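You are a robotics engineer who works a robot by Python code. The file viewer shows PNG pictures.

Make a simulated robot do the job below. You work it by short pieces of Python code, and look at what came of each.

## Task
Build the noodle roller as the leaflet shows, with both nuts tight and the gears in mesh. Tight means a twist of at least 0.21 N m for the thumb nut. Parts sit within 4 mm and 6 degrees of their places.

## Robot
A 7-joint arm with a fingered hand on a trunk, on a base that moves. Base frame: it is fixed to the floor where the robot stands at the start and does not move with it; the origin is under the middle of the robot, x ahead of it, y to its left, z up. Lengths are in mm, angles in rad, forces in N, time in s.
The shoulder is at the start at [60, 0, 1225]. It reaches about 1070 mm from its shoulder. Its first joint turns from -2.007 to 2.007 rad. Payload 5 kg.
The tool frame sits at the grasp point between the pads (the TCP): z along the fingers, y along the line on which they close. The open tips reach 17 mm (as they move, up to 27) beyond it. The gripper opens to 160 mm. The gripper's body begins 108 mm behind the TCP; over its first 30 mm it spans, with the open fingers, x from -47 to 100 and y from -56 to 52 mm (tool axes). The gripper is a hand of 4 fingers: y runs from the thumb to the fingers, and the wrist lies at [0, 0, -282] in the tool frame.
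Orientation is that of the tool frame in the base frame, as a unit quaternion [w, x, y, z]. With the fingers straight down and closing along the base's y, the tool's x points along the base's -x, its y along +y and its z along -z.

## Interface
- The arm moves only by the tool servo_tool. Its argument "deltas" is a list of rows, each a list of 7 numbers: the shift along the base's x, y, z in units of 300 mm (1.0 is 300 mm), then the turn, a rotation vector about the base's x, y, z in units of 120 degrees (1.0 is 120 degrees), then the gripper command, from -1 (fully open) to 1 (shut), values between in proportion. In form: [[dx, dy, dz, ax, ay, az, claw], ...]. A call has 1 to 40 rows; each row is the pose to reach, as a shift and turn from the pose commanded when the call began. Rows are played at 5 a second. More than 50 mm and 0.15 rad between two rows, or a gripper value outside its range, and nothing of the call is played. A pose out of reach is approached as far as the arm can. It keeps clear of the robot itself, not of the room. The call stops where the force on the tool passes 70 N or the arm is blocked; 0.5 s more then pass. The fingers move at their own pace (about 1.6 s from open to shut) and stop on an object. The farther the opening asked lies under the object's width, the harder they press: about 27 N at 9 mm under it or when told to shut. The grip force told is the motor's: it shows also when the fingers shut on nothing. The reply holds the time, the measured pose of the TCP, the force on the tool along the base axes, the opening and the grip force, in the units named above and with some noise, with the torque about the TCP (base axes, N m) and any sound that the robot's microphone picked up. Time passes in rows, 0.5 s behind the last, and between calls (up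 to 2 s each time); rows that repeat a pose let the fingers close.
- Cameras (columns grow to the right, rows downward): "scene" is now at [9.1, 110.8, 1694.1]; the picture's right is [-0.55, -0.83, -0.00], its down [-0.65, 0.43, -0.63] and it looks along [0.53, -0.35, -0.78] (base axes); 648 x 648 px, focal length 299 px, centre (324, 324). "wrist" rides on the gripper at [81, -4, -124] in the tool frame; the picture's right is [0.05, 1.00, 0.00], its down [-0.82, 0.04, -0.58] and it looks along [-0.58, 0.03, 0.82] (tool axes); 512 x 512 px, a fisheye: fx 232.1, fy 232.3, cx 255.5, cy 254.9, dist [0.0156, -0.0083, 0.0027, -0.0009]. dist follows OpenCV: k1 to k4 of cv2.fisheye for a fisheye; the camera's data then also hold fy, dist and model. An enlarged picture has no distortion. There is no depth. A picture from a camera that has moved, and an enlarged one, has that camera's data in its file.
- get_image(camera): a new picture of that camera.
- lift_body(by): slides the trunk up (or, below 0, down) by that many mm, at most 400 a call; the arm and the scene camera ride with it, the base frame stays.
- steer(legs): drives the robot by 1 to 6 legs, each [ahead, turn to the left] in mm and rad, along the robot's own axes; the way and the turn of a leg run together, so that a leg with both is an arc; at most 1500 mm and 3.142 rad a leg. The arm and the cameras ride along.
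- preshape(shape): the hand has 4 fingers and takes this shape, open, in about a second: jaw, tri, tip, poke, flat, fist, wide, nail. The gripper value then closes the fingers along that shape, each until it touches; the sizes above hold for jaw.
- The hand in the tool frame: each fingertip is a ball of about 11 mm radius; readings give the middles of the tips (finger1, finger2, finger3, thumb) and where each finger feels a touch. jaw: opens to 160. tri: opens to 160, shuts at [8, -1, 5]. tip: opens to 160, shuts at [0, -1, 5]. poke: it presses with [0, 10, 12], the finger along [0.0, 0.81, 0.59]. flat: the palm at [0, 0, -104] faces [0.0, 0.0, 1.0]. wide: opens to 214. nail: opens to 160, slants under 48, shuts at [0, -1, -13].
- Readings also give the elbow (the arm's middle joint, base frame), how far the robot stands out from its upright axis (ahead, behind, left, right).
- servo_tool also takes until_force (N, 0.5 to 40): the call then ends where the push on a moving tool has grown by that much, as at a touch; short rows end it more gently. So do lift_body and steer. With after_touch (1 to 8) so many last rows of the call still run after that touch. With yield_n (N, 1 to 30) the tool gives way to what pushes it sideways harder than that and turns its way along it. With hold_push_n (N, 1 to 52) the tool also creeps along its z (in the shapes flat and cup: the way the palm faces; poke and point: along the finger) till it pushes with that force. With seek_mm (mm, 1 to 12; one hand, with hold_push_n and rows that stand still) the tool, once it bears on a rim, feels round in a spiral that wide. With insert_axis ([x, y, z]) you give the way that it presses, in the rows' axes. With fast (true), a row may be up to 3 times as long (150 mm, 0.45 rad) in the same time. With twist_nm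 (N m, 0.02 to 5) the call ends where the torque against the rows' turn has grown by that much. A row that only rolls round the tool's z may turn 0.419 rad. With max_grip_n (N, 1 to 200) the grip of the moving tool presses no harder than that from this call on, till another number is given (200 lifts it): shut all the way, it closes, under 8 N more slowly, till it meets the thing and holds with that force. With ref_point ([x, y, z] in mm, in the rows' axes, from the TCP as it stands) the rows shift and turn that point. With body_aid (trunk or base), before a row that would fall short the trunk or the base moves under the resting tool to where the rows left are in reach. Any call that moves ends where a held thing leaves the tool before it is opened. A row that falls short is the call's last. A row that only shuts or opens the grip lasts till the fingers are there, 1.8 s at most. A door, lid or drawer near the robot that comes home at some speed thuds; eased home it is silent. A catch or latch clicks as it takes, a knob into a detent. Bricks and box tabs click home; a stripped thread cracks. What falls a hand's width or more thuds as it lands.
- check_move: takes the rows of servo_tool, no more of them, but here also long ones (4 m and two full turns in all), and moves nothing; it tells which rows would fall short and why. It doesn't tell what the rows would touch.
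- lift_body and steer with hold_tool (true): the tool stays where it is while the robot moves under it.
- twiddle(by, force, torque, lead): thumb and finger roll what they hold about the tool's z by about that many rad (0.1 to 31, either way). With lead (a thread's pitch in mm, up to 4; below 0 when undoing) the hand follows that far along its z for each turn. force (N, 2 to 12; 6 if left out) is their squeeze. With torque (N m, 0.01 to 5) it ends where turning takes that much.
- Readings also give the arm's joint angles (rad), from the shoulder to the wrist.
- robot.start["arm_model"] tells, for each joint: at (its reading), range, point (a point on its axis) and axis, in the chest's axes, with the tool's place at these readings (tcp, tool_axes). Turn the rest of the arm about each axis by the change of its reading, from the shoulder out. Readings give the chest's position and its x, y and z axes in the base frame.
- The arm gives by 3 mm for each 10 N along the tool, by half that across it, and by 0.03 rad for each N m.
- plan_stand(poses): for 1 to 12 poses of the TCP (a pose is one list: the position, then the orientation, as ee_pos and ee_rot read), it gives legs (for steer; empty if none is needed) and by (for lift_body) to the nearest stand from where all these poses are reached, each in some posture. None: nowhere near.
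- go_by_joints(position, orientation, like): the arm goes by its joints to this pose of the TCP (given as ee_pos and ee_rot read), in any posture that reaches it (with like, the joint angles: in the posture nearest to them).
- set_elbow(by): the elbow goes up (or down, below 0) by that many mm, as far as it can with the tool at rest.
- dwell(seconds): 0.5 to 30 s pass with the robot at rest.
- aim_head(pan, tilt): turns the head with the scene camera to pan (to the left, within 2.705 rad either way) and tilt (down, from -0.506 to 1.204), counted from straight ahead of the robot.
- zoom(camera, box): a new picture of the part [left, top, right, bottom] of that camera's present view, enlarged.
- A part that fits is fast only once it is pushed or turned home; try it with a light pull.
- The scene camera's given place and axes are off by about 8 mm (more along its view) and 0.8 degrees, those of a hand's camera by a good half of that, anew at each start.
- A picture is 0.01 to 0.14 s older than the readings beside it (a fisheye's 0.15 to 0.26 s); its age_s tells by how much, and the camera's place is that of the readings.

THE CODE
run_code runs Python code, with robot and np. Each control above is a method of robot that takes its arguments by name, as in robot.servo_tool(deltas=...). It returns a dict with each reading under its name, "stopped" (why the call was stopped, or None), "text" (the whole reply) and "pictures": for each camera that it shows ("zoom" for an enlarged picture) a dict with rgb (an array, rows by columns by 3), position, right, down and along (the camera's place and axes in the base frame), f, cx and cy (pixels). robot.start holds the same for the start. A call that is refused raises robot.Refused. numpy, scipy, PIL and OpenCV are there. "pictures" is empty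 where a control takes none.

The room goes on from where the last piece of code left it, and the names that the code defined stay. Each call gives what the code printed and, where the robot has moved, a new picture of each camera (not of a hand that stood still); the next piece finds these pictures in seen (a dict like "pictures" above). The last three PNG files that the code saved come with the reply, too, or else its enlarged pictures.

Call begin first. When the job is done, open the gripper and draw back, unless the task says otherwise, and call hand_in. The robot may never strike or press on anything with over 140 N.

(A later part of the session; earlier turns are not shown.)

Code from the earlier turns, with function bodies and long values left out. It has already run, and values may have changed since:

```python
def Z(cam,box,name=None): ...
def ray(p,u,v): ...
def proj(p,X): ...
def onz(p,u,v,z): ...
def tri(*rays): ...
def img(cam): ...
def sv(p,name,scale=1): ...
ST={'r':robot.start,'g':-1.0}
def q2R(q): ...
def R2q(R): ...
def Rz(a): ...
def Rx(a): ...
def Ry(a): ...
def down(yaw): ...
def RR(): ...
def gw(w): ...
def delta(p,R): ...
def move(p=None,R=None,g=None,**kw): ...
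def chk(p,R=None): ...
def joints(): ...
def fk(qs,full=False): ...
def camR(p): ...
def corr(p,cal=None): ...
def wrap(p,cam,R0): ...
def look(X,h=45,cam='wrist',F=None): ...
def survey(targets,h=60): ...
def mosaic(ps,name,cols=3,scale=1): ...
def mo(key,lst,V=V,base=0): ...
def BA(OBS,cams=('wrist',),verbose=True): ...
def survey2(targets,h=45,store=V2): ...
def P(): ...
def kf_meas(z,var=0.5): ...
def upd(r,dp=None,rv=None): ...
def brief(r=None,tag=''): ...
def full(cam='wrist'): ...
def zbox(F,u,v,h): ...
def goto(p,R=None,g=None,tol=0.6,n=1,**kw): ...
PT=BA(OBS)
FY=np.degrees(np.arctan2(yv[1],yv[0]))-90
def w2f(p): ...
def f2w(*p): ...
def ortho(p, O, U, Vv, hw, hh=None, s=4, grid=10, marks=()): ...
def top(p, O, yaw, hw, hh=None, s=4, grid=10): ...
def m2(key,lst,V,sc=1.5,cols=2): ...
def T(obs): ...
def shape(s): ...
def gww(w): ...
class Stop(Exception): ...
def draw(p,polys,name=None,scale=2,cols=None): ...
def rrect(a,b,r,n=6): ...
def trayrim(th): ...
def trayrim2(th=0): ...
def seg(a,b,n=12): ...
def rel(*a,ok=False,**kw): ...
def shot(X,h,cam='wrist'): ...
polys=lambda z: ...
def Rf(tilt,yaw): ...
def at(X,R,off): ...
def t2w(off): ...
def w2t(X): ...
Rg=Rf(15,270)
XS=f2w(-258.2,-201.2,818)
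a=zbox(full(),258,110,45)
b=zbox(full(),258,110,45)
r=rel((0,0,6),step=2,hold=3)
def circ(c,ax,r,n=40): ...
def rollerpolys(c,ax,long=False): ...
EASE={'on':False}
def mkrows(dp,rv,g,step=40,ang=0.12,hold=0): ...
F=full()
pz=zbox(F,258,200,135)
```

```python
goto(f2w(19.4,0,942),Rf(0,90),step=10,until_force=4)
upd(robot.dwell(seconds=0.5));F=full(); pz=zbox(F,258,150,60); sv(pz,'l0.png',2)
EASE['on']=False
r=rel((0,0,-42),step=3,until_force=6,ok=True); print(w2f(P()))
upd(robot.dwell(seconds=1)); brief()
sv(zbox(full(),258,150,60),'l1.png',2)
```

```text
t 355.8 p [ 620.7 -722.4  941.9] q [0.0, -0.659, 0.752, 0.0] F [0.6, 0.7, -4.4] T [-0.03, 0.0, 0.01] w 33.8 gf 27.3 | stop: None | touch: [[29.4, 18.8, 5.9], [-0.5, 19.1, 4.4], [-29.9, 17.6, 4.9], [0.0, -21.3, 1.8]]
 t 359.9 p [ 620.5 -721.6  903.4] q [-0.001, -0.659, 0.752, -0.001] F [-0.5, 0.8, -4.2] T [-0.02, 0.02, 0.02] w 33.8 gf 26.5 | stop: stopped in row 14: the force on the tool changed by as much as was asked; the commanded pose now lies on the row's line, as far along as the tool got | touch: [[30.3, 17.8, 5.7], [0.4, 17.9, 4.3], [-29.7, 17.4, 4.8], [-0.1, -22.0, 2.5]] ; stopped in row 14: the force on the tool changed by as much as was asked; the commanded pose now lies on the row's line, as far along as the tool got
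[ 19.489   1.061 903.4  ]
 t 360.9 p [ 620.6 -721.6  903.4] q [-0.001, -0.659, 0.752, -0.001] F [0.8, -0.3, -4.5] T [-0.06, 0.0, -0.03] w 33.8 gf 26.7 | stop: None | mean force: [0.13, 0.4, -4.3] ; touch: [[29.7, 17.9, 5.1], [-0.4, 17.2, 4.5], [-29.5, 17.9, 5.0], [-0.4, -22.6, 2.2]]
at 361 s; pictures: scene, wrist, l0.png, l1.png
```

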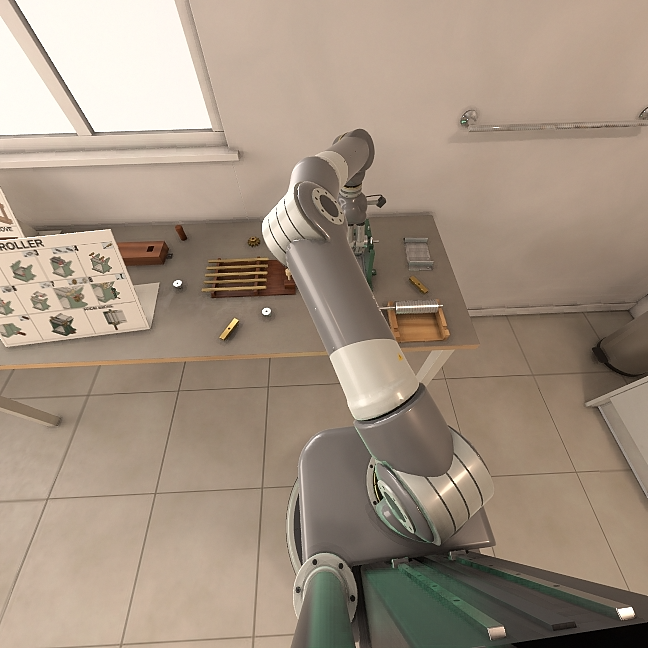

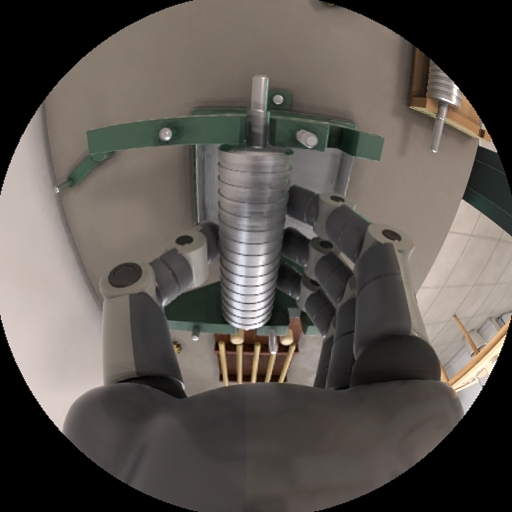

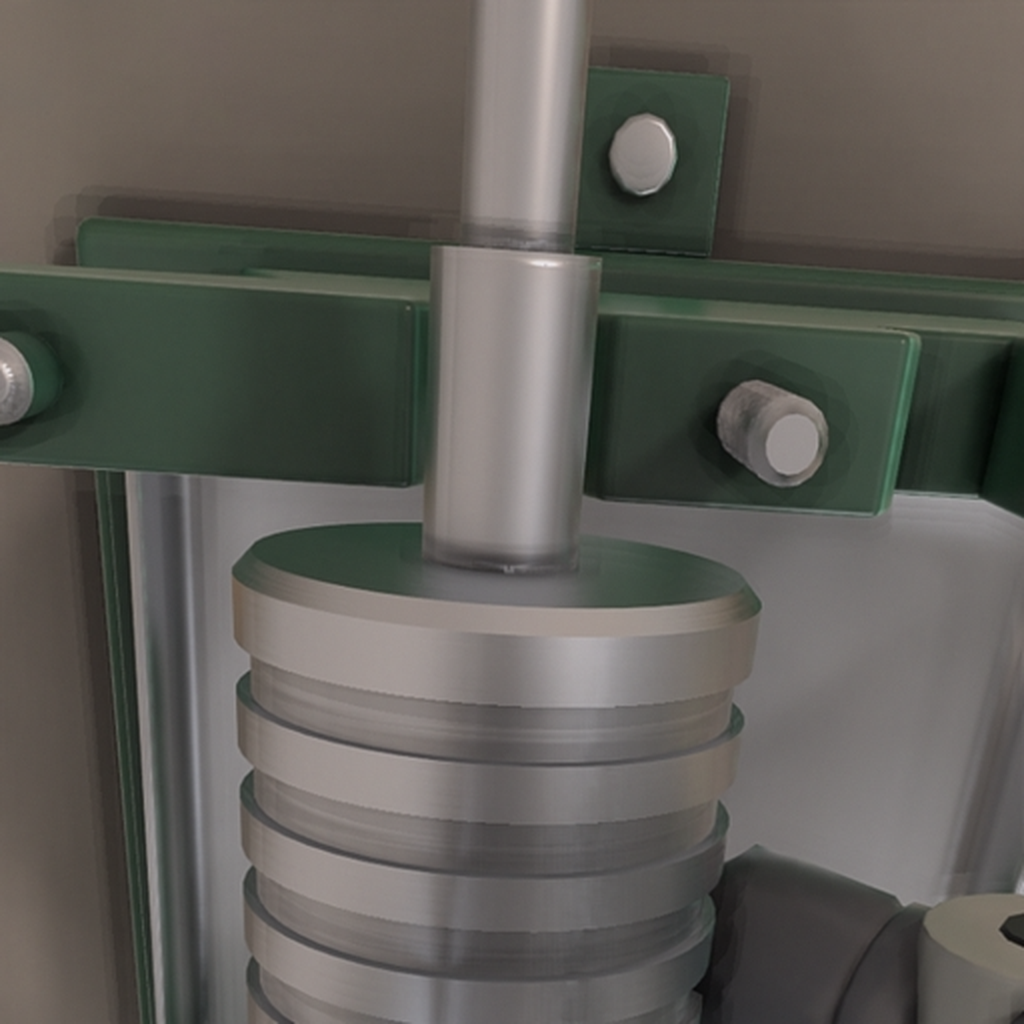

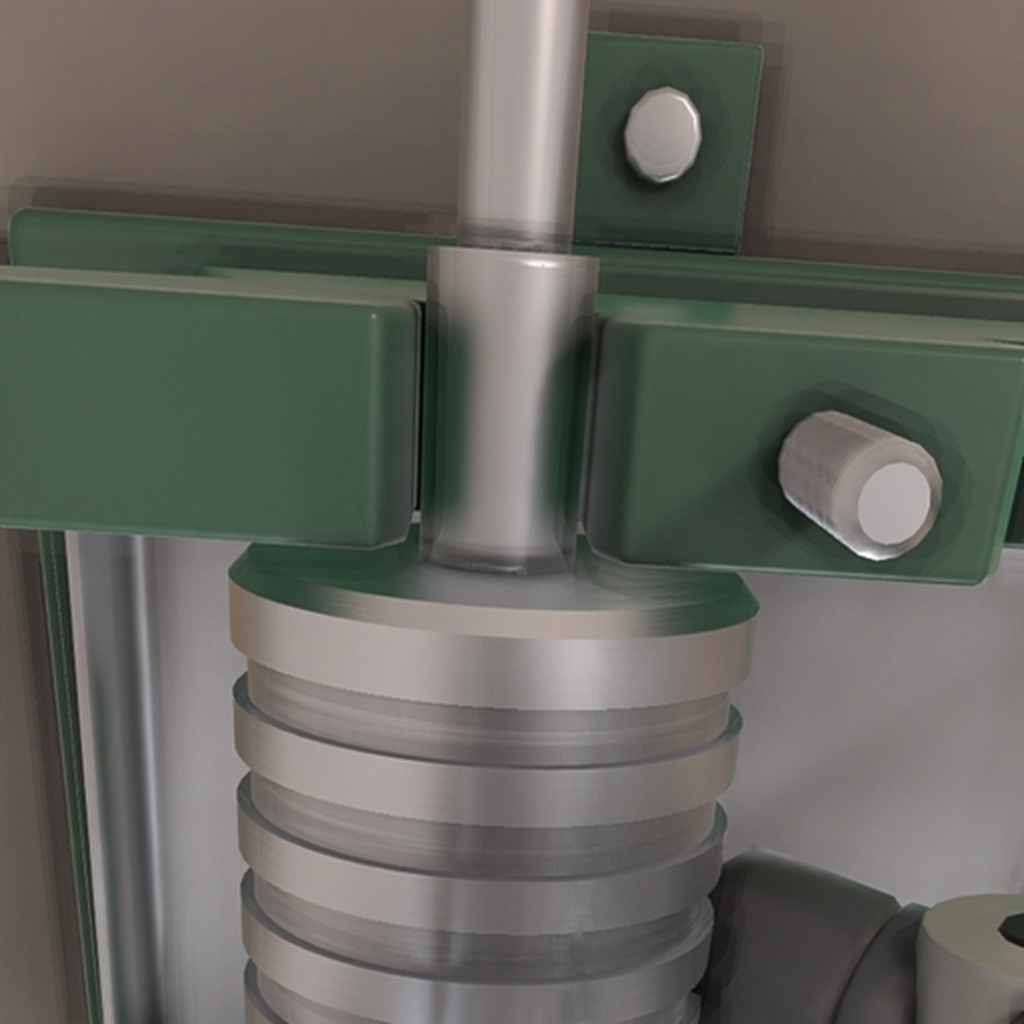

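```python
r=rel((0,0,-2),step=0.5,until_force=6,ok=True)
rel(g=gw(54),hold=3)
rel((0,0,80),step=15,until_force=5)
EASE['on']=True
goto(f2w(-100,-100,1010),Rf(0,180),n=0)
goto(f2w(-179,-201,960),Rf(0,270),n=0)
Rg=Rf(15,270)
XL=f2w(-179.0,-201.2,816)
goto(at(XL,Rg,[0,-1,60]),Rg); joints()
goto(at(XL,Rg,[0,-1,-1.5]),Rg,until_force=4,step=10)
r=rel(g=gw(41),hold=1); r=rel(g=gw(22),hold=5); print(r['fingertips'])
r=rel((0,0,6),step=2,hold=3); 
upd(robot.dwell(seconds=1)); brief(); print(ST['r']['fingertips'])
F=full(); pz=zbox(F,258,185,150)
draw(pz,rollerpolys(t2w([0,-1.5,-1.5]),RR()[:,0],True),'l0.png')
```

```text
t 362.4 p [ 620.4 -723.1  904.4] q [-0.001, -0.659, 0.752, -0.001] F [0.6, 0.0, -3.7] T [0.0, 0.0, 0.01] w 33.7 gf 27.4 | stop: stopped in row 4: the force on the tool changed by as much as was asked; the commanded pose now lies on the row's line, as far along as the tool got | touch: [[30.0, 18.2, 5.0], [-0.6, 17.4, 4.8], [-30.1, 18.4, 5.6], [0.4, -22.1, 2.7]] ; stopped in row 4: the force on the tool changed by as much as was asked; the commanded pose now lies on the row's line, as far along as the tool got
 t 364.1 p [ 620.5 -723.4  904.3] q [0.0, -0.659, 0.752, 0.0] F [-0.8, -0.1, -0.1] T [-0.01, 0.01, 0.02] w 54.9 gf 0.1 | stop: None | mean force: [0.15, 0.4, -0.63]
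 t 367.8 p [ 620.3 -723.5  984.8] q [0.0, -0.659, 0.752, 0.0] F [0.2, 0.3, -0.4] T [-0.01, 0.01, 0.01] w 54.9 gf 0.0 | stop: None | 
 t 372.1 p [ 489.8 -805.6 1007. ] q [0.0, 0.998, -0.068, 0.001] F [0.1, 1.0, -0.4] T [-0.01, -0.01, -0.01] w 54.9 gf 0.0 | stop: None | 
 t 376.4 p [ 396.5 -895.   960.9] q [0.0, 0.75, 0.661, 0.0] F [-0.3, 0.0, 0.3] T [0.01, 0.01, 0.02] w 54.9 gf 0.0 | stop: None | 
 t 378.2 p [ 382.8 -892.9  874.1] q [0.099, 0.746, 0.653, 0.083] F [0.3, 0.3, -0.6] T [0.0, 0.01, -0.02] w 54.9 gf 0.2 | stop: None | 
J [0.283, 0.408, -0.166, 2.171, 0.347, 0.41, -0.873] elbow [106.5, -744.0, 1455.5] trunk [-726.0, 264.0] xy [-128.5, -670.8, -0.068] out [595.0, 302.0, 345.0, 345.0]
 t 382.4 p [ 398.8 -896.3  815.1] q [0.098, 0.745, 0.653, 0.087] F [-1.7, -1.5, 3.2] T [-0.02, 0.15, 0.02] w 54.8 gf 0.1 | stop: None | touch: [-, -, -, [-0.8, -44.1, 18.2]]
 t 383.9 p [ 398.7 -896.   815. ] q [0.099, 0.746, 0.652, 0.089] F [-0.1, -0.3, 0.5] T [-0.03, 0.02, 0.02] w 40.8 gf 0.2 | stop: None | mean force: [-0.18, -0.02, 1.02] ; touch: [-, -, -, [-3.8, -38.0, 18.3]]
 t 386.4 p [ 398.4 -895.7  814.6] q [0.099, 0.746, 0.652, 0.089] F [-0.4, 0.1, -1.7] T [0.02, 0.03, 0.01] w 34.9 gf 27.2 | stop: None | mean force: [0.52, 0.17, 0.02] ; touch: [[30.0, 19.5, 6.4], [-0.3, 20.0, 5.1], [-29.8, 20.4, 4.7], [-0.1, -20.1, 1.1]]
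[[29.4, 27.9, 5.5], [0.8, 28.1, 6.5], [-30.5, 27.9, 5.2], [-0.1, -28.7, 2.5]]
 t 388.8 p [ 398.3 -895.5  820.6] q [0.099, 0.746, 0.652, 0.089] F [-0.7, 0.8, -3.9] T [0.0, 0.03, 0.0] w 34.9 gf 27.9 | stop: None | mean force: [-0.11, -0.1, -5.1] ; touch: [[30.3, 19.4, 5.9], [-0.5, 19.6, 5.1], [-29.8, 20.2, 4.6], [-0.5, -19.7, 1.3]]
 t 389.8 p [ 398.3 -895.5  820.6] q [0.099, 0.746, 0.652, 0.089] F [0.1, 0.8, -5.1] T [0.0, 0.0, 0.01] w 34.9 gf 27.4 | stop: None | mean force: [0.27, -0.3, -5.13] ; touch: [[29.4, 19.9, 6.1], [-0.6, 19.9, 4.8], [-30.2, 19.6, 5.7], [-0.6, -20.0, 1.1]]
[[29.4, 27.9, 5.5], [0.8, 28.1, 6.5], [-30.5, 27.9, 5.2], [-0.1, -28.7, 2.5]]
at 390 s; pictures: scene, wrist, l0.png
```

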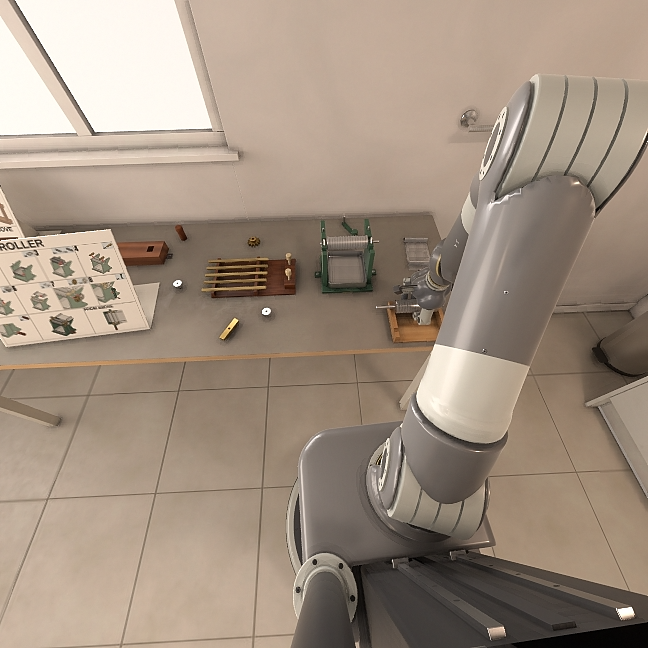

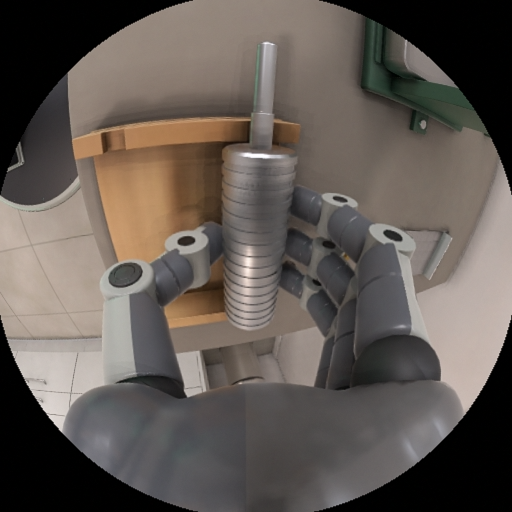

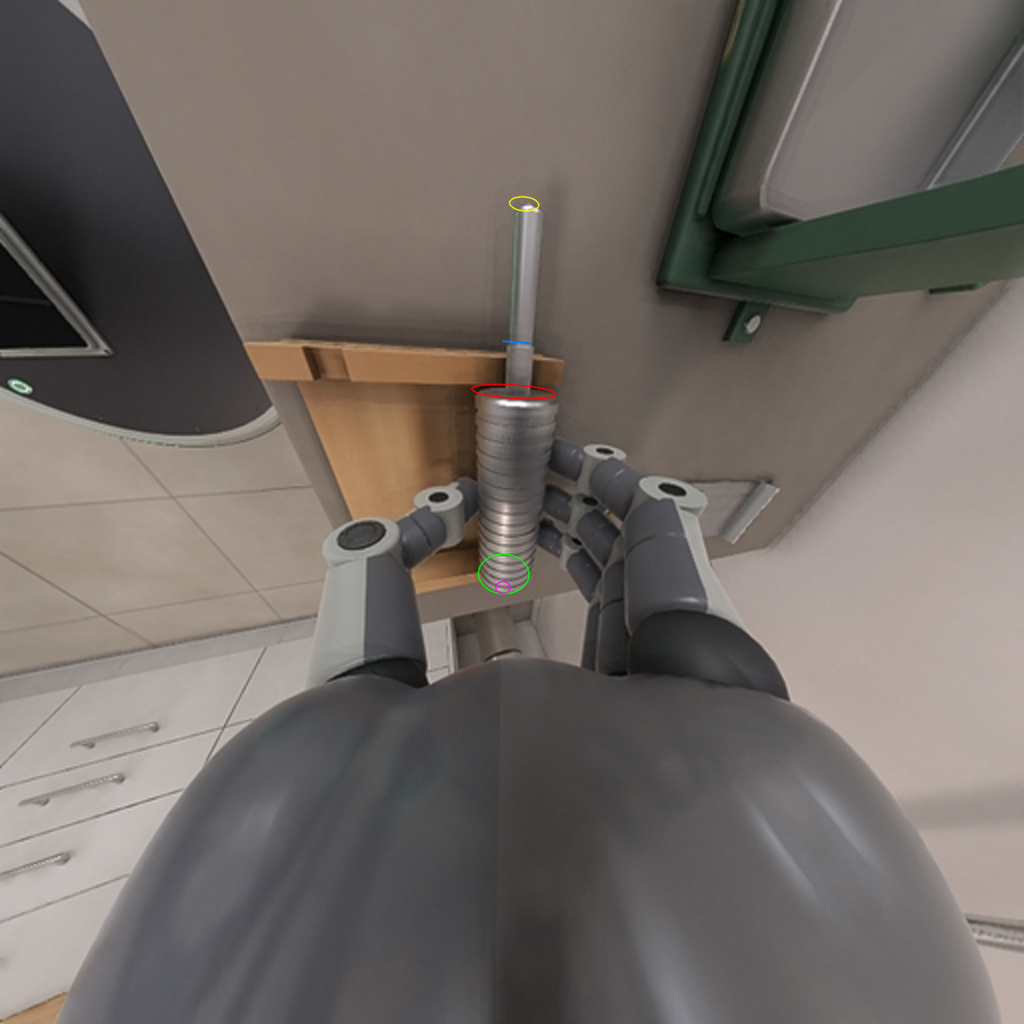

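```python
rel((0,0,40),step=6)
goto(f2w(-190,-180,1010),Rf(0,270),step=20,ang=0.08,n=0)
goto(f2w(-170,-110,1010),Rf(0,180),step=20,ang=0.1,n=0)
goto(f2w(-100,-20,1010),Rf(0,90),step=20,ang=0.1,n=0); joints()
chk(f2w(-30,0,990),Rf(68,90))
chk(f2w(-21,0,906),Rf(68,90))
```

```text
t 392.1 p [ 398.4 -895.7  860.5] q [0.099, 0.746, 0.652, 0.09] F [0.1, 0.1, -4.1] T [0.0, 0.01, 0.0] w 34.6 gf 27.5 | stop: None | touch: [[30.1, 20.1, 4.5], [-0.3, 20.4, 5.1], [-30.2, 19.5, 5.1], [-0.8, -20.9, 1.6]]
 t 394.8 p [ 390.  -875.5 1009. ] q [0.001, 0.752, 0.659, -0.001] F [-0.8, 0.6, -4.9] T [-0.04, 0.0, -0.04] w 34.6 gf 26.9 | stop: None | touch: [[30.6, 19.6, 5.0], [0.1, 19.4, 5.9], [-30.0, 20.6, 4.7], [0.1, -20.0, 1.0]]
 t 399.8 p [ 415.4 -804.3 1011.4] q [-0.001, 0.998, -0.062, 0.0] F [0.0, -0.1, -5.1] T [0.02, 0.02, 0.03] w 34.6 gf 26.8 | stop: None | touch: [[30.0, 19.7, 4.6], [0.0, 20.9, 4.5], [-30.5, 20.1, 4.4], [-0.2, -19.4, 1.2]]
 t 405.2 p [ 501.5 -727.2 1010.1] q [-0.002, -0.657, 0.754, 0.002] F [0.0, -0.3, -4.6] T [0.02, 0.01, 0.0] w 34.6 gf 27.0 | stop: None | touch: [[30.3, 20.4, 4.2], [0.8, 20.4, 5.2], [-30.2, 19.9, 5.0], [-0.5, -20.0, 1.6]]
J [-0.653, 0.667, -0.977, 1.602, 0.18, 1.415, 2.358] elbow [161.2, -557.0, 1408.2] trunk [-726.0, 264.0] xy [-128.5, -670.8, -0.068] out [716.0, 302.0, 345.0, 345.0]
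chk every row is in reach
fingertips at the last pose, as now bent (base frame): [[562.0, -746.0, 961.0], [566.0, -716.0, 961.0], [570.0, -686.0, 961.0], [585.0, -718.0, 1015.0]]
chk every row is in reach
fingertips at the last pose, as now bent (base frame): [[571.0, -747.0, 877.0], [575.0, -717.0, 877.0], [579.0, -687.0, 877.0], [594.0, -720.0, 931.0]]
at 405 s; pictures: scene, wrist
```

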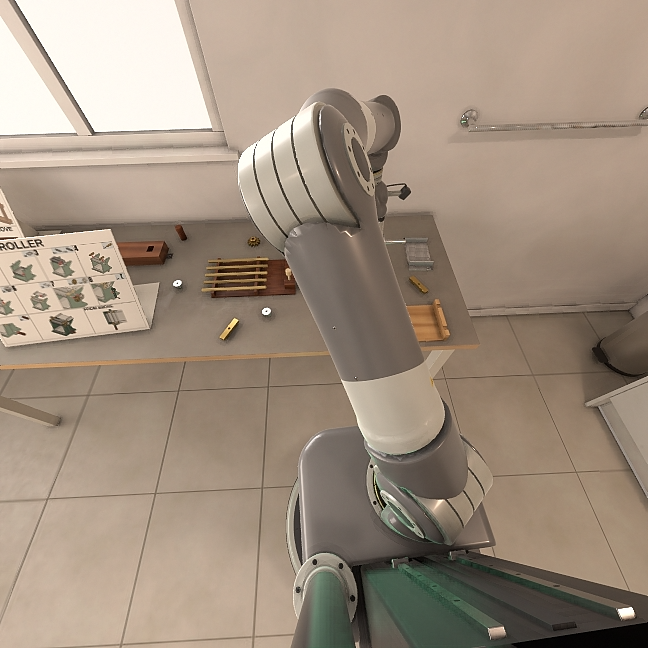

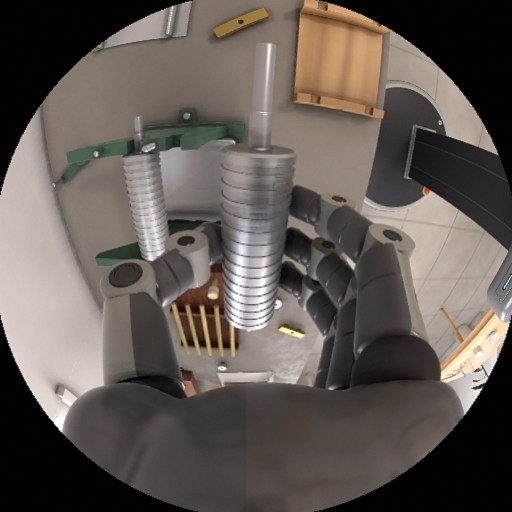

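```python
goto(f2w(-50,0,1000),Rf(35,90),step=15,ang=0.06,n=0); joints()
goto(f2w(-25,0,985),Rf(68,90),step=15,ang=0.05); joints()
upd(robot.dwell(seconds=0.5));F=full(); pz=zbox(F,258,190,100); pz2=zbox(F,262,110,75)
pl=rollerpolys(t2w([-1,-0.3,-1.5]),RR()[:,0],True)
mosaic([draw(pz,pl,scale=1.5),draw(pz2,pl,scale=1.5)],'l0.png',cols=2)
```

```text
t 409.0 p [ 550.9 -713.3  999.2] q [0.2, -0.629, 0.716, -0.226] F [-0.2, -0.2, -5.0] T [0.01, -0.01, -0.02] w 34.3 gf 26.9 | stop: None | touch: [[30.2, 19.6, 5.6], [-0.2, 20.0, 4.8], [-29.9, 20.4, 4.7], [0.9, -19.9, 0.6]]
J [-0.763, 0.417, -0.862, 2.047, 0.885, 0.353, 2.293] elbow [87.9, -580.8, 1458.8] trunk [-726.0, 264.0] xy [-128.5, -670.8, -0.068] out [724.0, 302.0, 345.0, 345.0]
 t 414.3 p [ 577.  -716.5  984.7] q [0.367, -0.546, 0.623, -0.422] F [-0.7, 0.1, -4.3] T [0.02, 0.02, -0.03] w 33.8 gf 27.1 | stop: None | touch: [[29.6, 19.9, 4.9], [-0.3, 20.2, 5.4], [-30.9, 19.5, 5.5], [-0.2, -18.8, 1.8]]
J [0.702, 0.658, 0.836, 2.307, 0.599, -1.086, 2.827] elbow [138.5, -829.8, 1407.0] trunk [-726.0, 264.0] xy [-128.5, -670.8, -0.068] out [741.0, 302.0, 345.0, 345.0]
at 415 s; pictures: scene, wrist, l0.png
```

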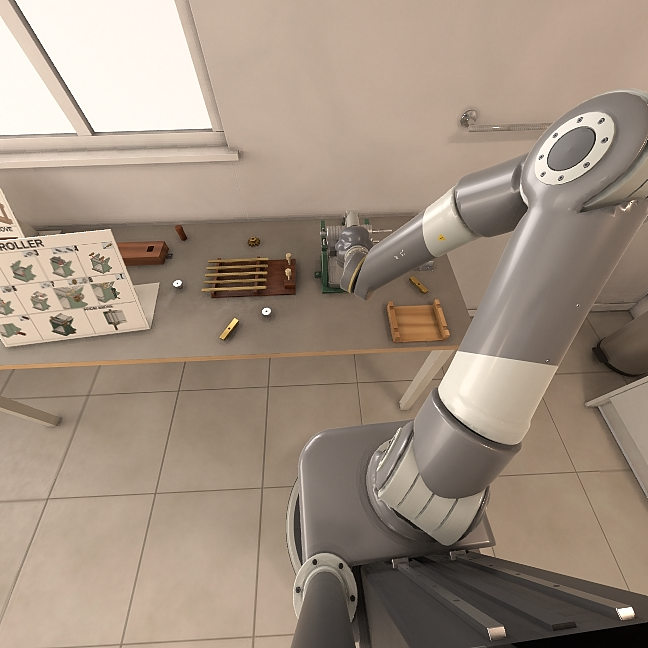

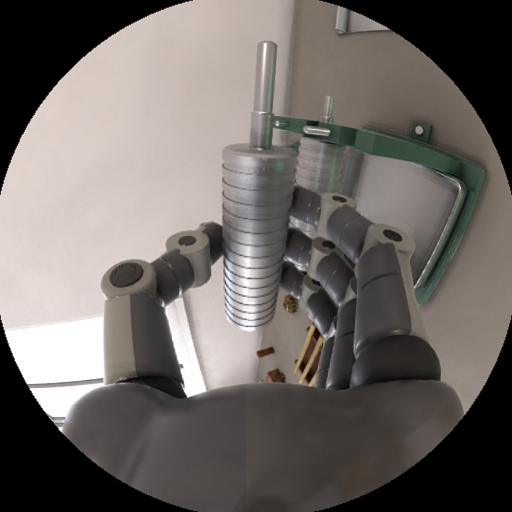

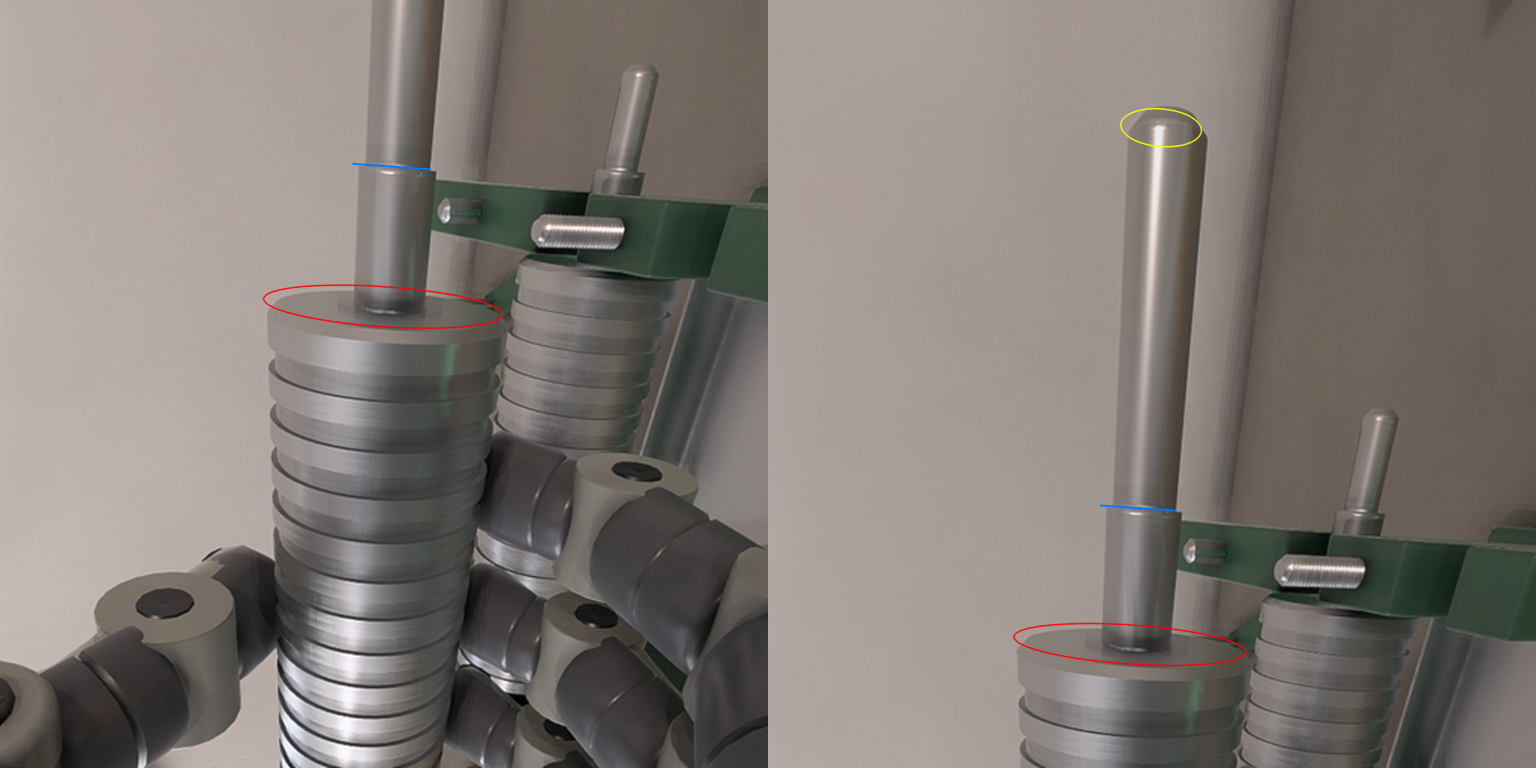

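```python
Rp=Rf(68,90); off=[-1.5,0.4,-2]
goto(at(f2w(-21.5,0,950),Rp,off),Rp,step=10,until_force=4)
EASE['on']=False
r=rel((0,0,-48),step=2.5,until_force=6,ok=True); print(w2f(t2w(off)))
upd(robot.dwell(seconds=1)); brief()
sv(zbox(full(),268,150,60),'l0.png',1.6)
sv(look(f2w(0,-40,905),54,'scene'),'l1.png',1.5)
```

```text
t 417.6 p [ 581.5 -719.   949.6] q [0.371, -0.547, 0.623, -0.418] F [-0.4, 0.6, -5.1] T [0.0, -0.01, 0.02] w 33.8 gf 27.8 | stop: None | touch: [[29.9, 20.6, 5.2], [0.0, 20.4, 5.3], [-29.5, 20.4, 4.6], [-0.1, -18.7, 1.3]]
 t 422.5 p [ 582.2 -719.4  904.5] q [0.368, -0.544, 0.626, -0.42] F [-0.9, -0.6, -2.5] T [0.01, 0.0, 0.03] w 33.7 gf 26.8 | stop: stopped in row 20: the force on the tool changed by as much as was asked; the commanded pose now lies on the row's line, as far along as the tool got | touch: [[29.9, 19.7, 4.5], [-0.6, 19.8, 5.1], [-30.5, 19.4, 4.3], [0.2, -18.2, 2.7]] ; stopped in row 20: the force on the tool changed by as much as was asked; the commanded pose now lies on the row's line, as far along as the tool got
[-20.764  -0.251 904.887]
 t 423.5 p [ 582.2 -719.4  904.6] q [0.368, -0.544, 0.626, -0.42] F [-0.5, 0.0, -3.5] T [-0.04, 0.01, 0.02] w 33.7 gf 27.0 | stop: None | mean force: [-0.56, -0.12, -3.08] ; touch: [[29.6, 19.7, 5.2], [-0.6, 19.5, 4.1], [-30.5, 20.7, 5.8], [0.2, -18.9, 2.7]]
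at 423 s; pictures: scene, wrist, l0.png, l1.png
```

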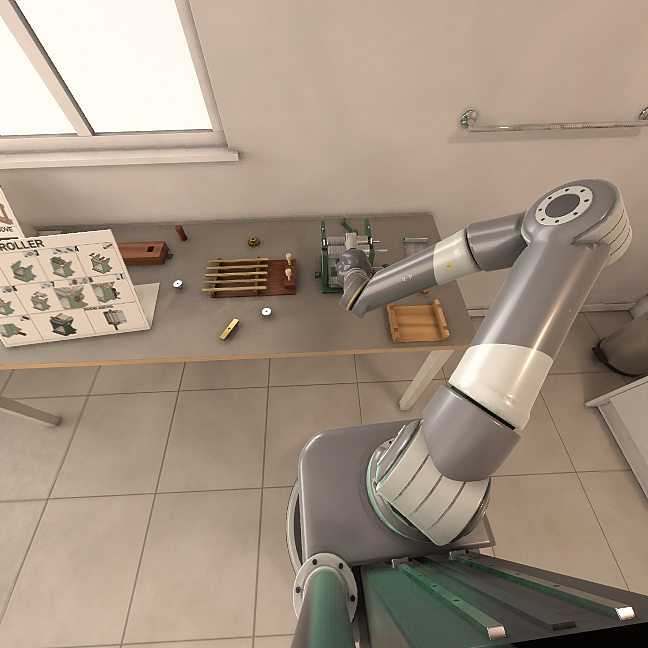

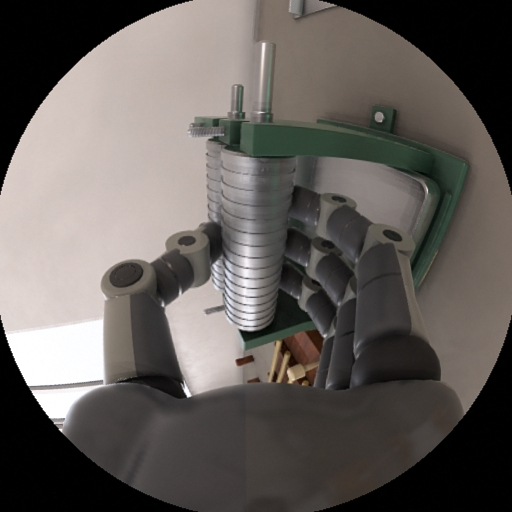

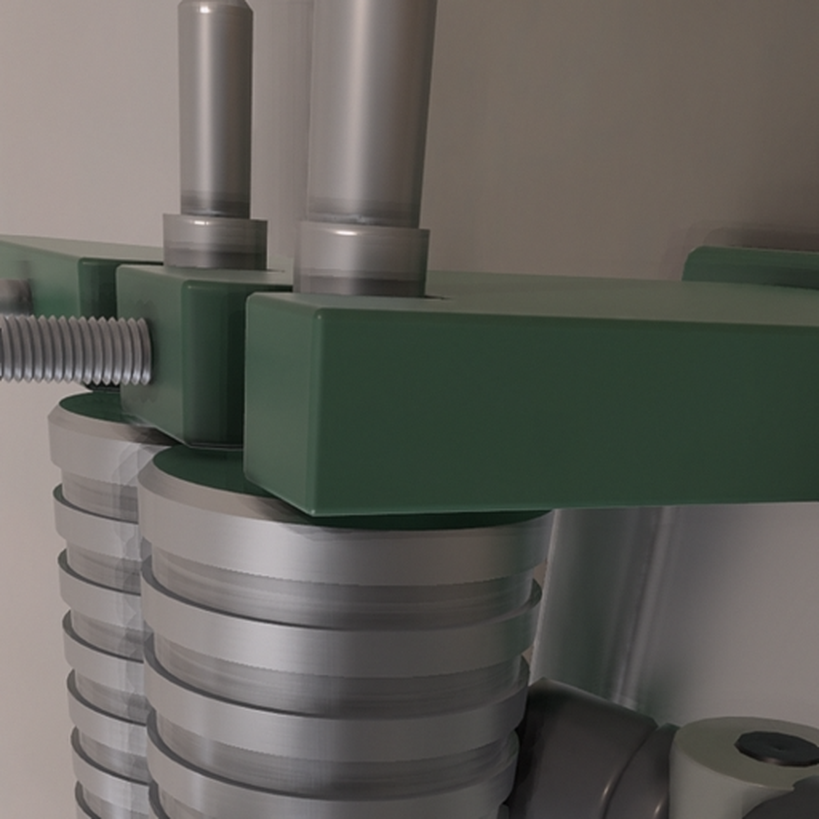

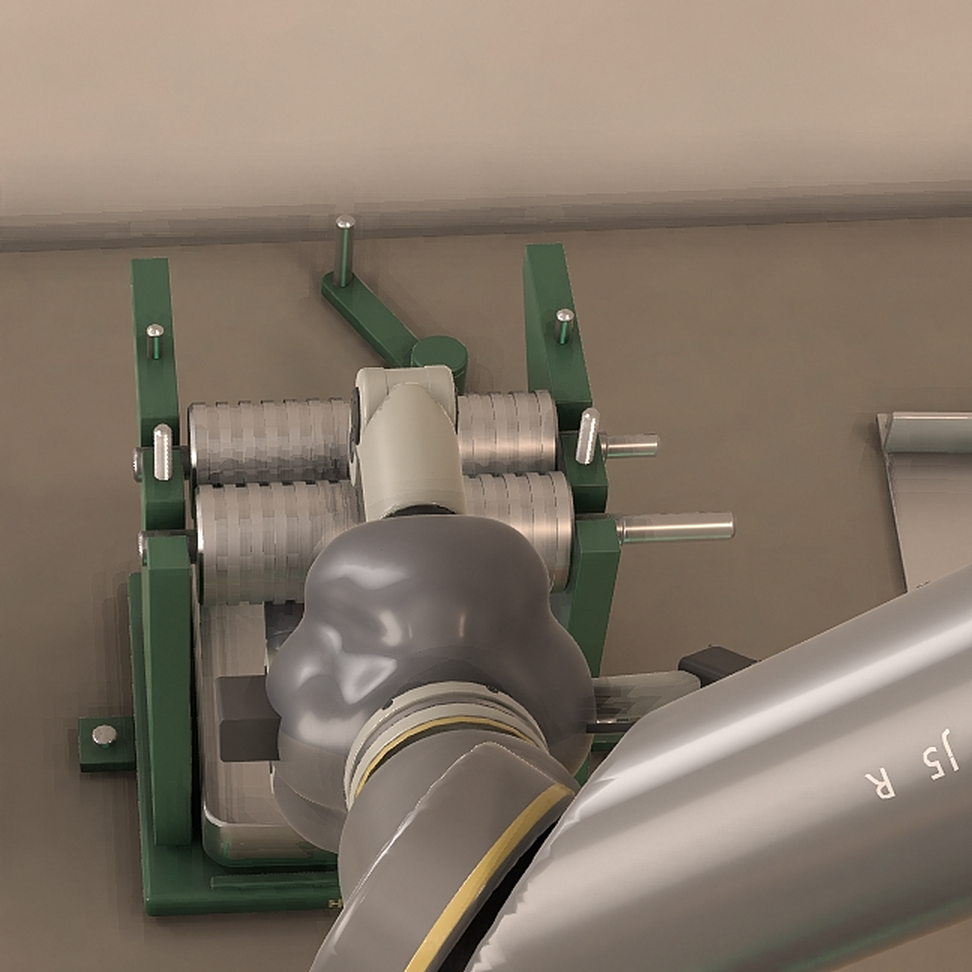

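```python
rel((0,0,-0.7),ok=True,until_force=6)
rel(g=gw(56),hold=3)
rel(-RR()[:,2]*70,step=10,until_force=4)
EASE['on']=True
goto(f2w(-80,0,1010),Rf(60,90),n=0)
goto(f2w(-80,0,1020),Rf(0,90),n=0,ang=0.1); joints()
goto(f2w(-70,0,1010),Rf(0,180),g=-1); joints()
a=shot(f2w(0,0,905),100)
sv(top(a,f2w(0,-15,906),FY,115,55,s=6),'l0.png')
print(w2f((PT['cap_a']+PT['cap_b']+PT['cap_c']+PT['cap_d'])/4))
d=(PT['cap_c']+PT['cap_d']-PT['cap_a']-PT['cap_b'])/2; print(np.linalg.norm(d),np.degrees(np.arctan2(d[1],d[0])),np.linalg.norm(PT['cap_a']-PT['cap_b']))
```

```text
t 423.9 p [ 582.1 -719.6  904.3] q [0.368, -0.544, 0.626, -0.42] F [0.2, -1.0, -3.6] T [0.01, -0.02, -0.02] w 33.7 gf 27.2 | stop: None | touch: [[30.3, 19.7, 4.9], [-0.6, 19.5, 5.7], [-29.4, 19.5, 4.8], [-0.4, -18.5, 1.7]]
 t 425.6 p [ 582.1 -719.6  904.3] q [0.368, -0.544, 0.626, -0.42] F [-0.2, -0.6, 0.0] T [0.02, -0.01, 0.02] w 55.5 gf 0.0 | stop: None | mean force: [-0.28, -0.04, -0.6]
 t 428.9 p [ 517.2 -711.1  929.7] q [0.368, -0.544, 0.626, -0.42] F [0.7, -0.2, -1.1] T [0.01, -0.01, -0.01] w 55.7 gf 0.1 | stop: None | 
 t 430.5 p [ 521.8 -708.5 1011.1] q [0.331, -0.57, 0.651, -0.377] F [0.0, 0.0, -0.5] T [-0.03, 0.02, 0.01] w 55.5 gf 0.1 | stop: None | 
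 t 434.2 p [ 522.1 -709.9 1019.1] q [0.001, -0.663, 0.749, 0.001] F [0.3, 0.1, -0.6] T [-0.02, 0.0, -0.01] w 55.5 gf 0.0 | stop: None | 
J [0.75, 0.867, 1.243, 1.518, 2.798, -1.621, 1.098] elbow [166.2, -868.8, 1358.1] trunk [-727.0, 263.0] xy [-128.5, -670.8, -0.068] out [742.0, 302.0, 345.0, 345.0]
 t 439.0 p [ 531.2 -711.4 1009.8] q [0.0, 0.998, -0.068, 0.0] F [0.2, 0.0, 0.3] T [-0.03, 0.0, 0.0] w 159.2 gf 0.1 | stop: None | 
J [0.787, 1.19, 1.585, 1.494, 2.597, -1.97, -0.14] elbow [195.6, -918.5, 1260.9] trunk [-727.0, 263.0] xy [-128.5, -670.8, -0.068] out [768.0, 302.0, 345.0, 345.0]
[ -72.302 -239.409  797.077]
75.34494233480967 22.123528442184828 15.530726803715835
at 440 s; pictures: scene, wrist, l0.png
```

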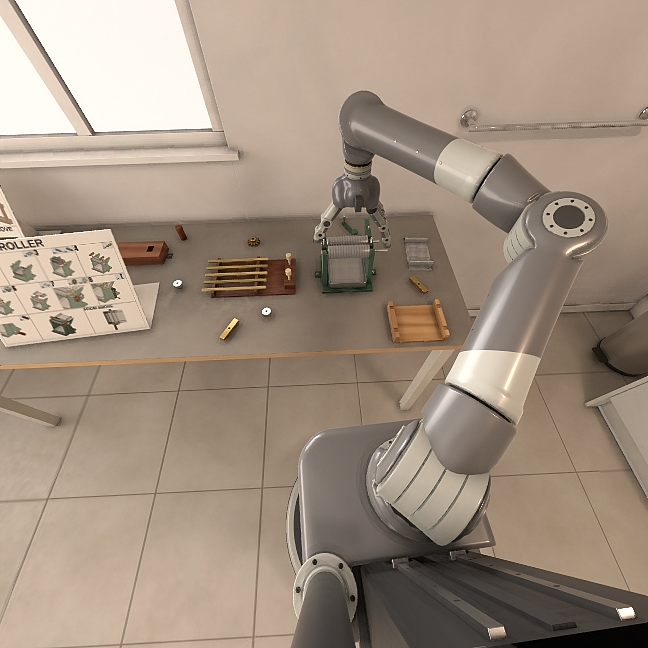

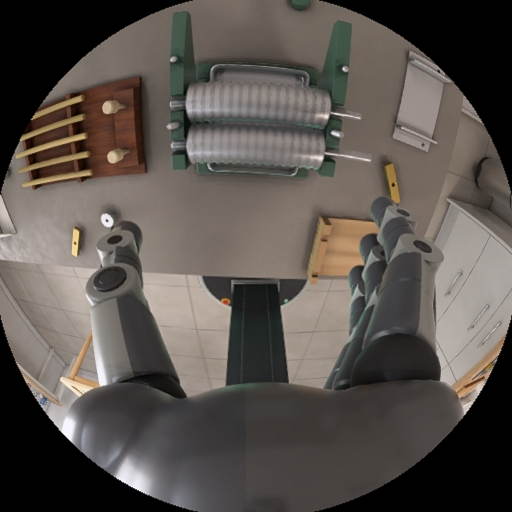

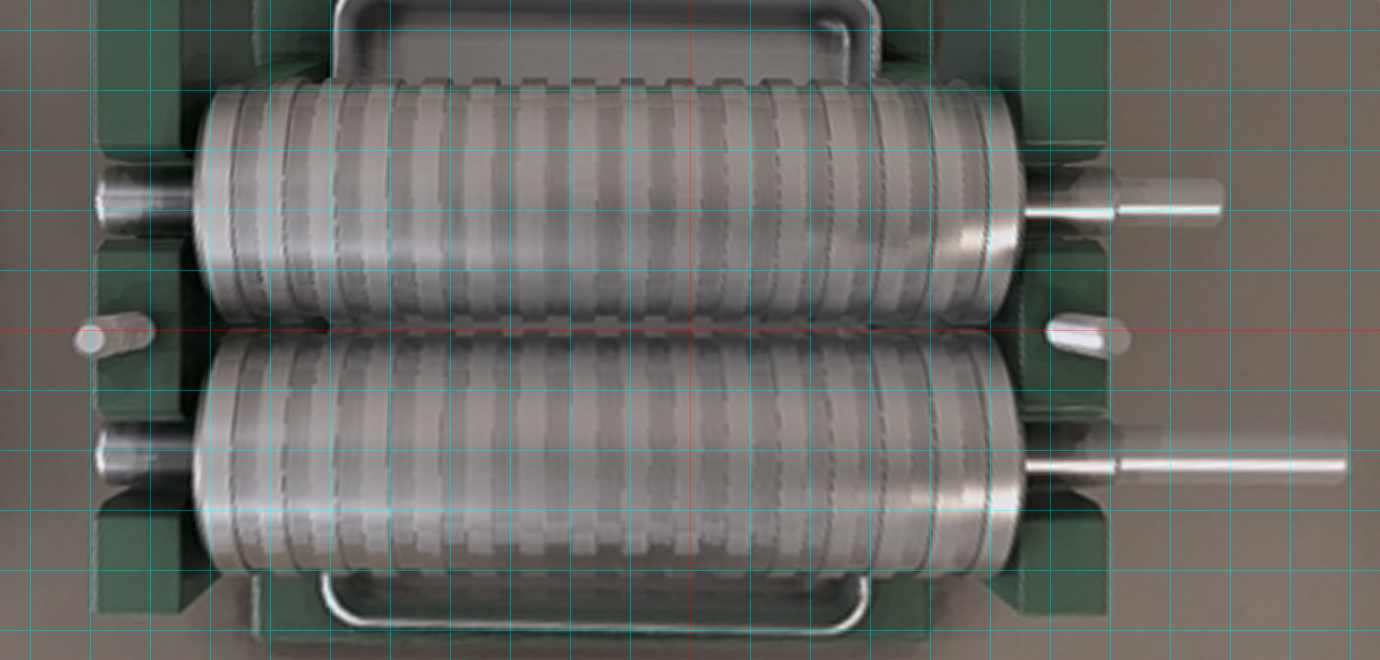

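```python
upd(robot.set_elbow(by=120)); joints()
shape('nail')
ims=[]
for w in [44,28,16,0]:
    r=rel(g=gw(w),hold=3,q=True); print(w,r['grip_width'],r['fingertips'])
    F=full(); a=zbox(F,250,250,100)
    ims.append(ortho(a,t2w([0,0,-15]),RR()[:,1],-RR()[:,2],55,35,s=6))
    s=look(P()+[0,0,25],40,'scene'); ims.append(s['rgb'][100:520])
mosaic(ims,'l0.png',cols=2,scale=0.9)
```

```text
J [0.681, 0.81, 1.1, 1.496, 2.855, -1.538, -0.564] elbow [169.2, -849.0, 1374.2] trunk [-727.0, 263.0] xy [-128.5, -670.8, -0.068] out [768.0, 302.0, 345.0, 345.0]
44 41.9 [[30.8, 122.6, -12.9], [0.3, 32.3, -12.0], [-29.9, 124.2, -14.8], [0.0, -35.0, -13.2]]
28 28.0 [[30.4, 124.3, -14.1], [0.3, 24.2, -12.4], [-29.7, 126.5, -15.0], [0.2, -26.2, -13.8]]
16 15.0 [[29.6, 124.9, -14.7], [-0.8, 18.3, -12.3], [-30.0, 124.7, -15.1], [0.4, -21.2, -14.0]]
0 0.0 [[29.3, 104.9, 1.0], [0.2, 6.6, -12.8], [-30.8, 105.2, -0.3], [0.2, -9.6, -14.7]]
at 451 s; pictures: scene, wrist, l0.png
```

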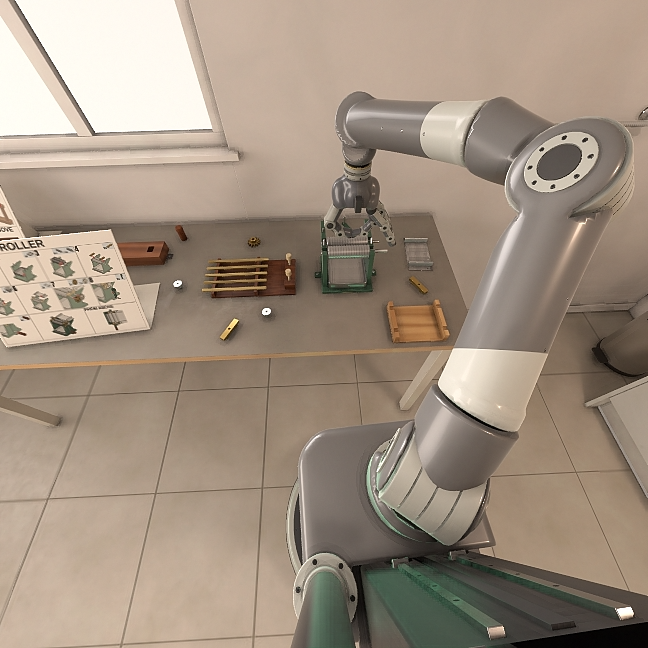

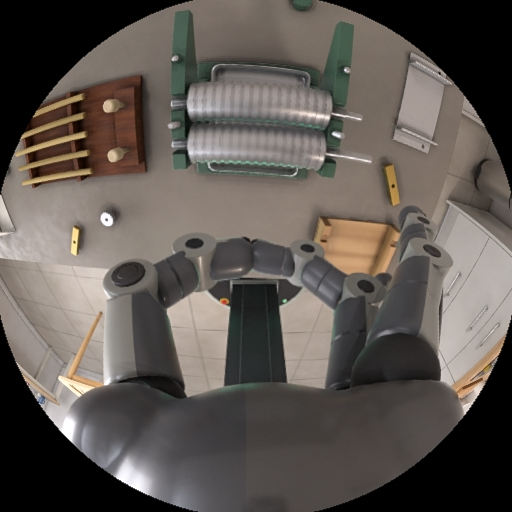

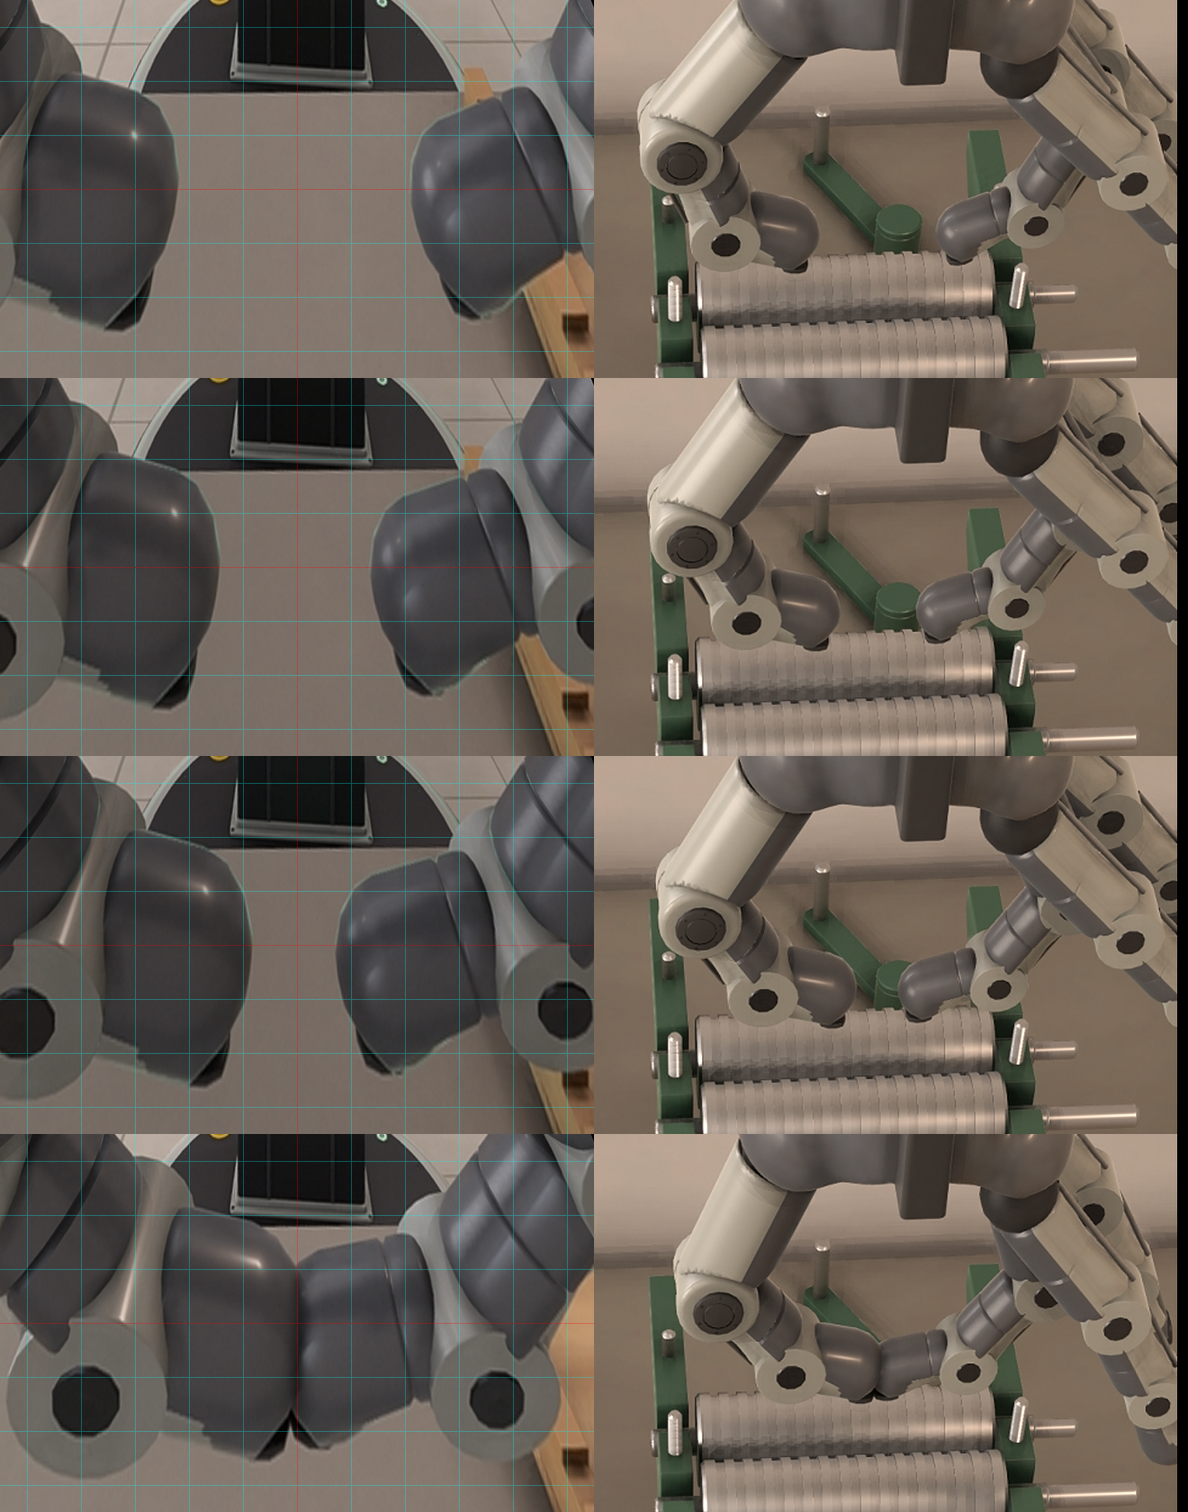

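```python
rel(g=gw(30),hold=2)
C1=np.array([498.05,-948.0,797.0]); R1=down(202.1)
goto(C1+[0,0,190],R1,n=0); joints()
goto(at(C1,R1,[0,-1.2,30]),R1); joints()
a=shot(C1,60)
sv(top(a,C1,22.1,30,45,s=10,grid=5),'l0.png'); print(w2t(C1))
```

```text
t 452.2 p [ 530.1 -711.1 1009.3] q [0.0, 0.998, -0.064, -0.001] F [-0.9, -0.2, -0.1] T [0.03, -0.04, 0.0] w 29.5 gf 0.1 | stop: None | mean force: [0.09, 0.09, 0.19]
 t 454.8 p [ 499.4 -949.2  986.4] q [0.0, 0.982, 0.19, 0.002] F [0.4, 0.0, -0.4] T [-0.02, -0.01, 0.0] w 29.3 gf 0.0 | stop: None | 
J [1.089, 1.091, 1.356, 1.391, 2.632, -1.765, -1.253] elbow [106.0, -972.8, 1290.4] trunk [-727.0, 263.0] xy [-128.5, -670.8, -0.068] out [745.0, 302.0, 345.0, 379.0]
 t 457.0 p [ 499.1 -948.8  827.3] q [0.0, 0.981, 0.194, 0.001] F [0.2, 0.2, 0.0] T [0.02, 0.01, 0.04] w 29.3 gf 0.0 | stop: None | 
J [1.075, 1.293, 1.236, 1.473, 2.337, -1.518, -1.283] elbow [121.5, -996.2, 1208.4] trunk [-727.0, 263.0] xy [-128.5, -670.8, -0.068] out [744.0, 302.0, 345.0, 395.0]
[-0.758 -0.825 30.497]
at 458 s; pictures: scene, wrist, l0.png
```

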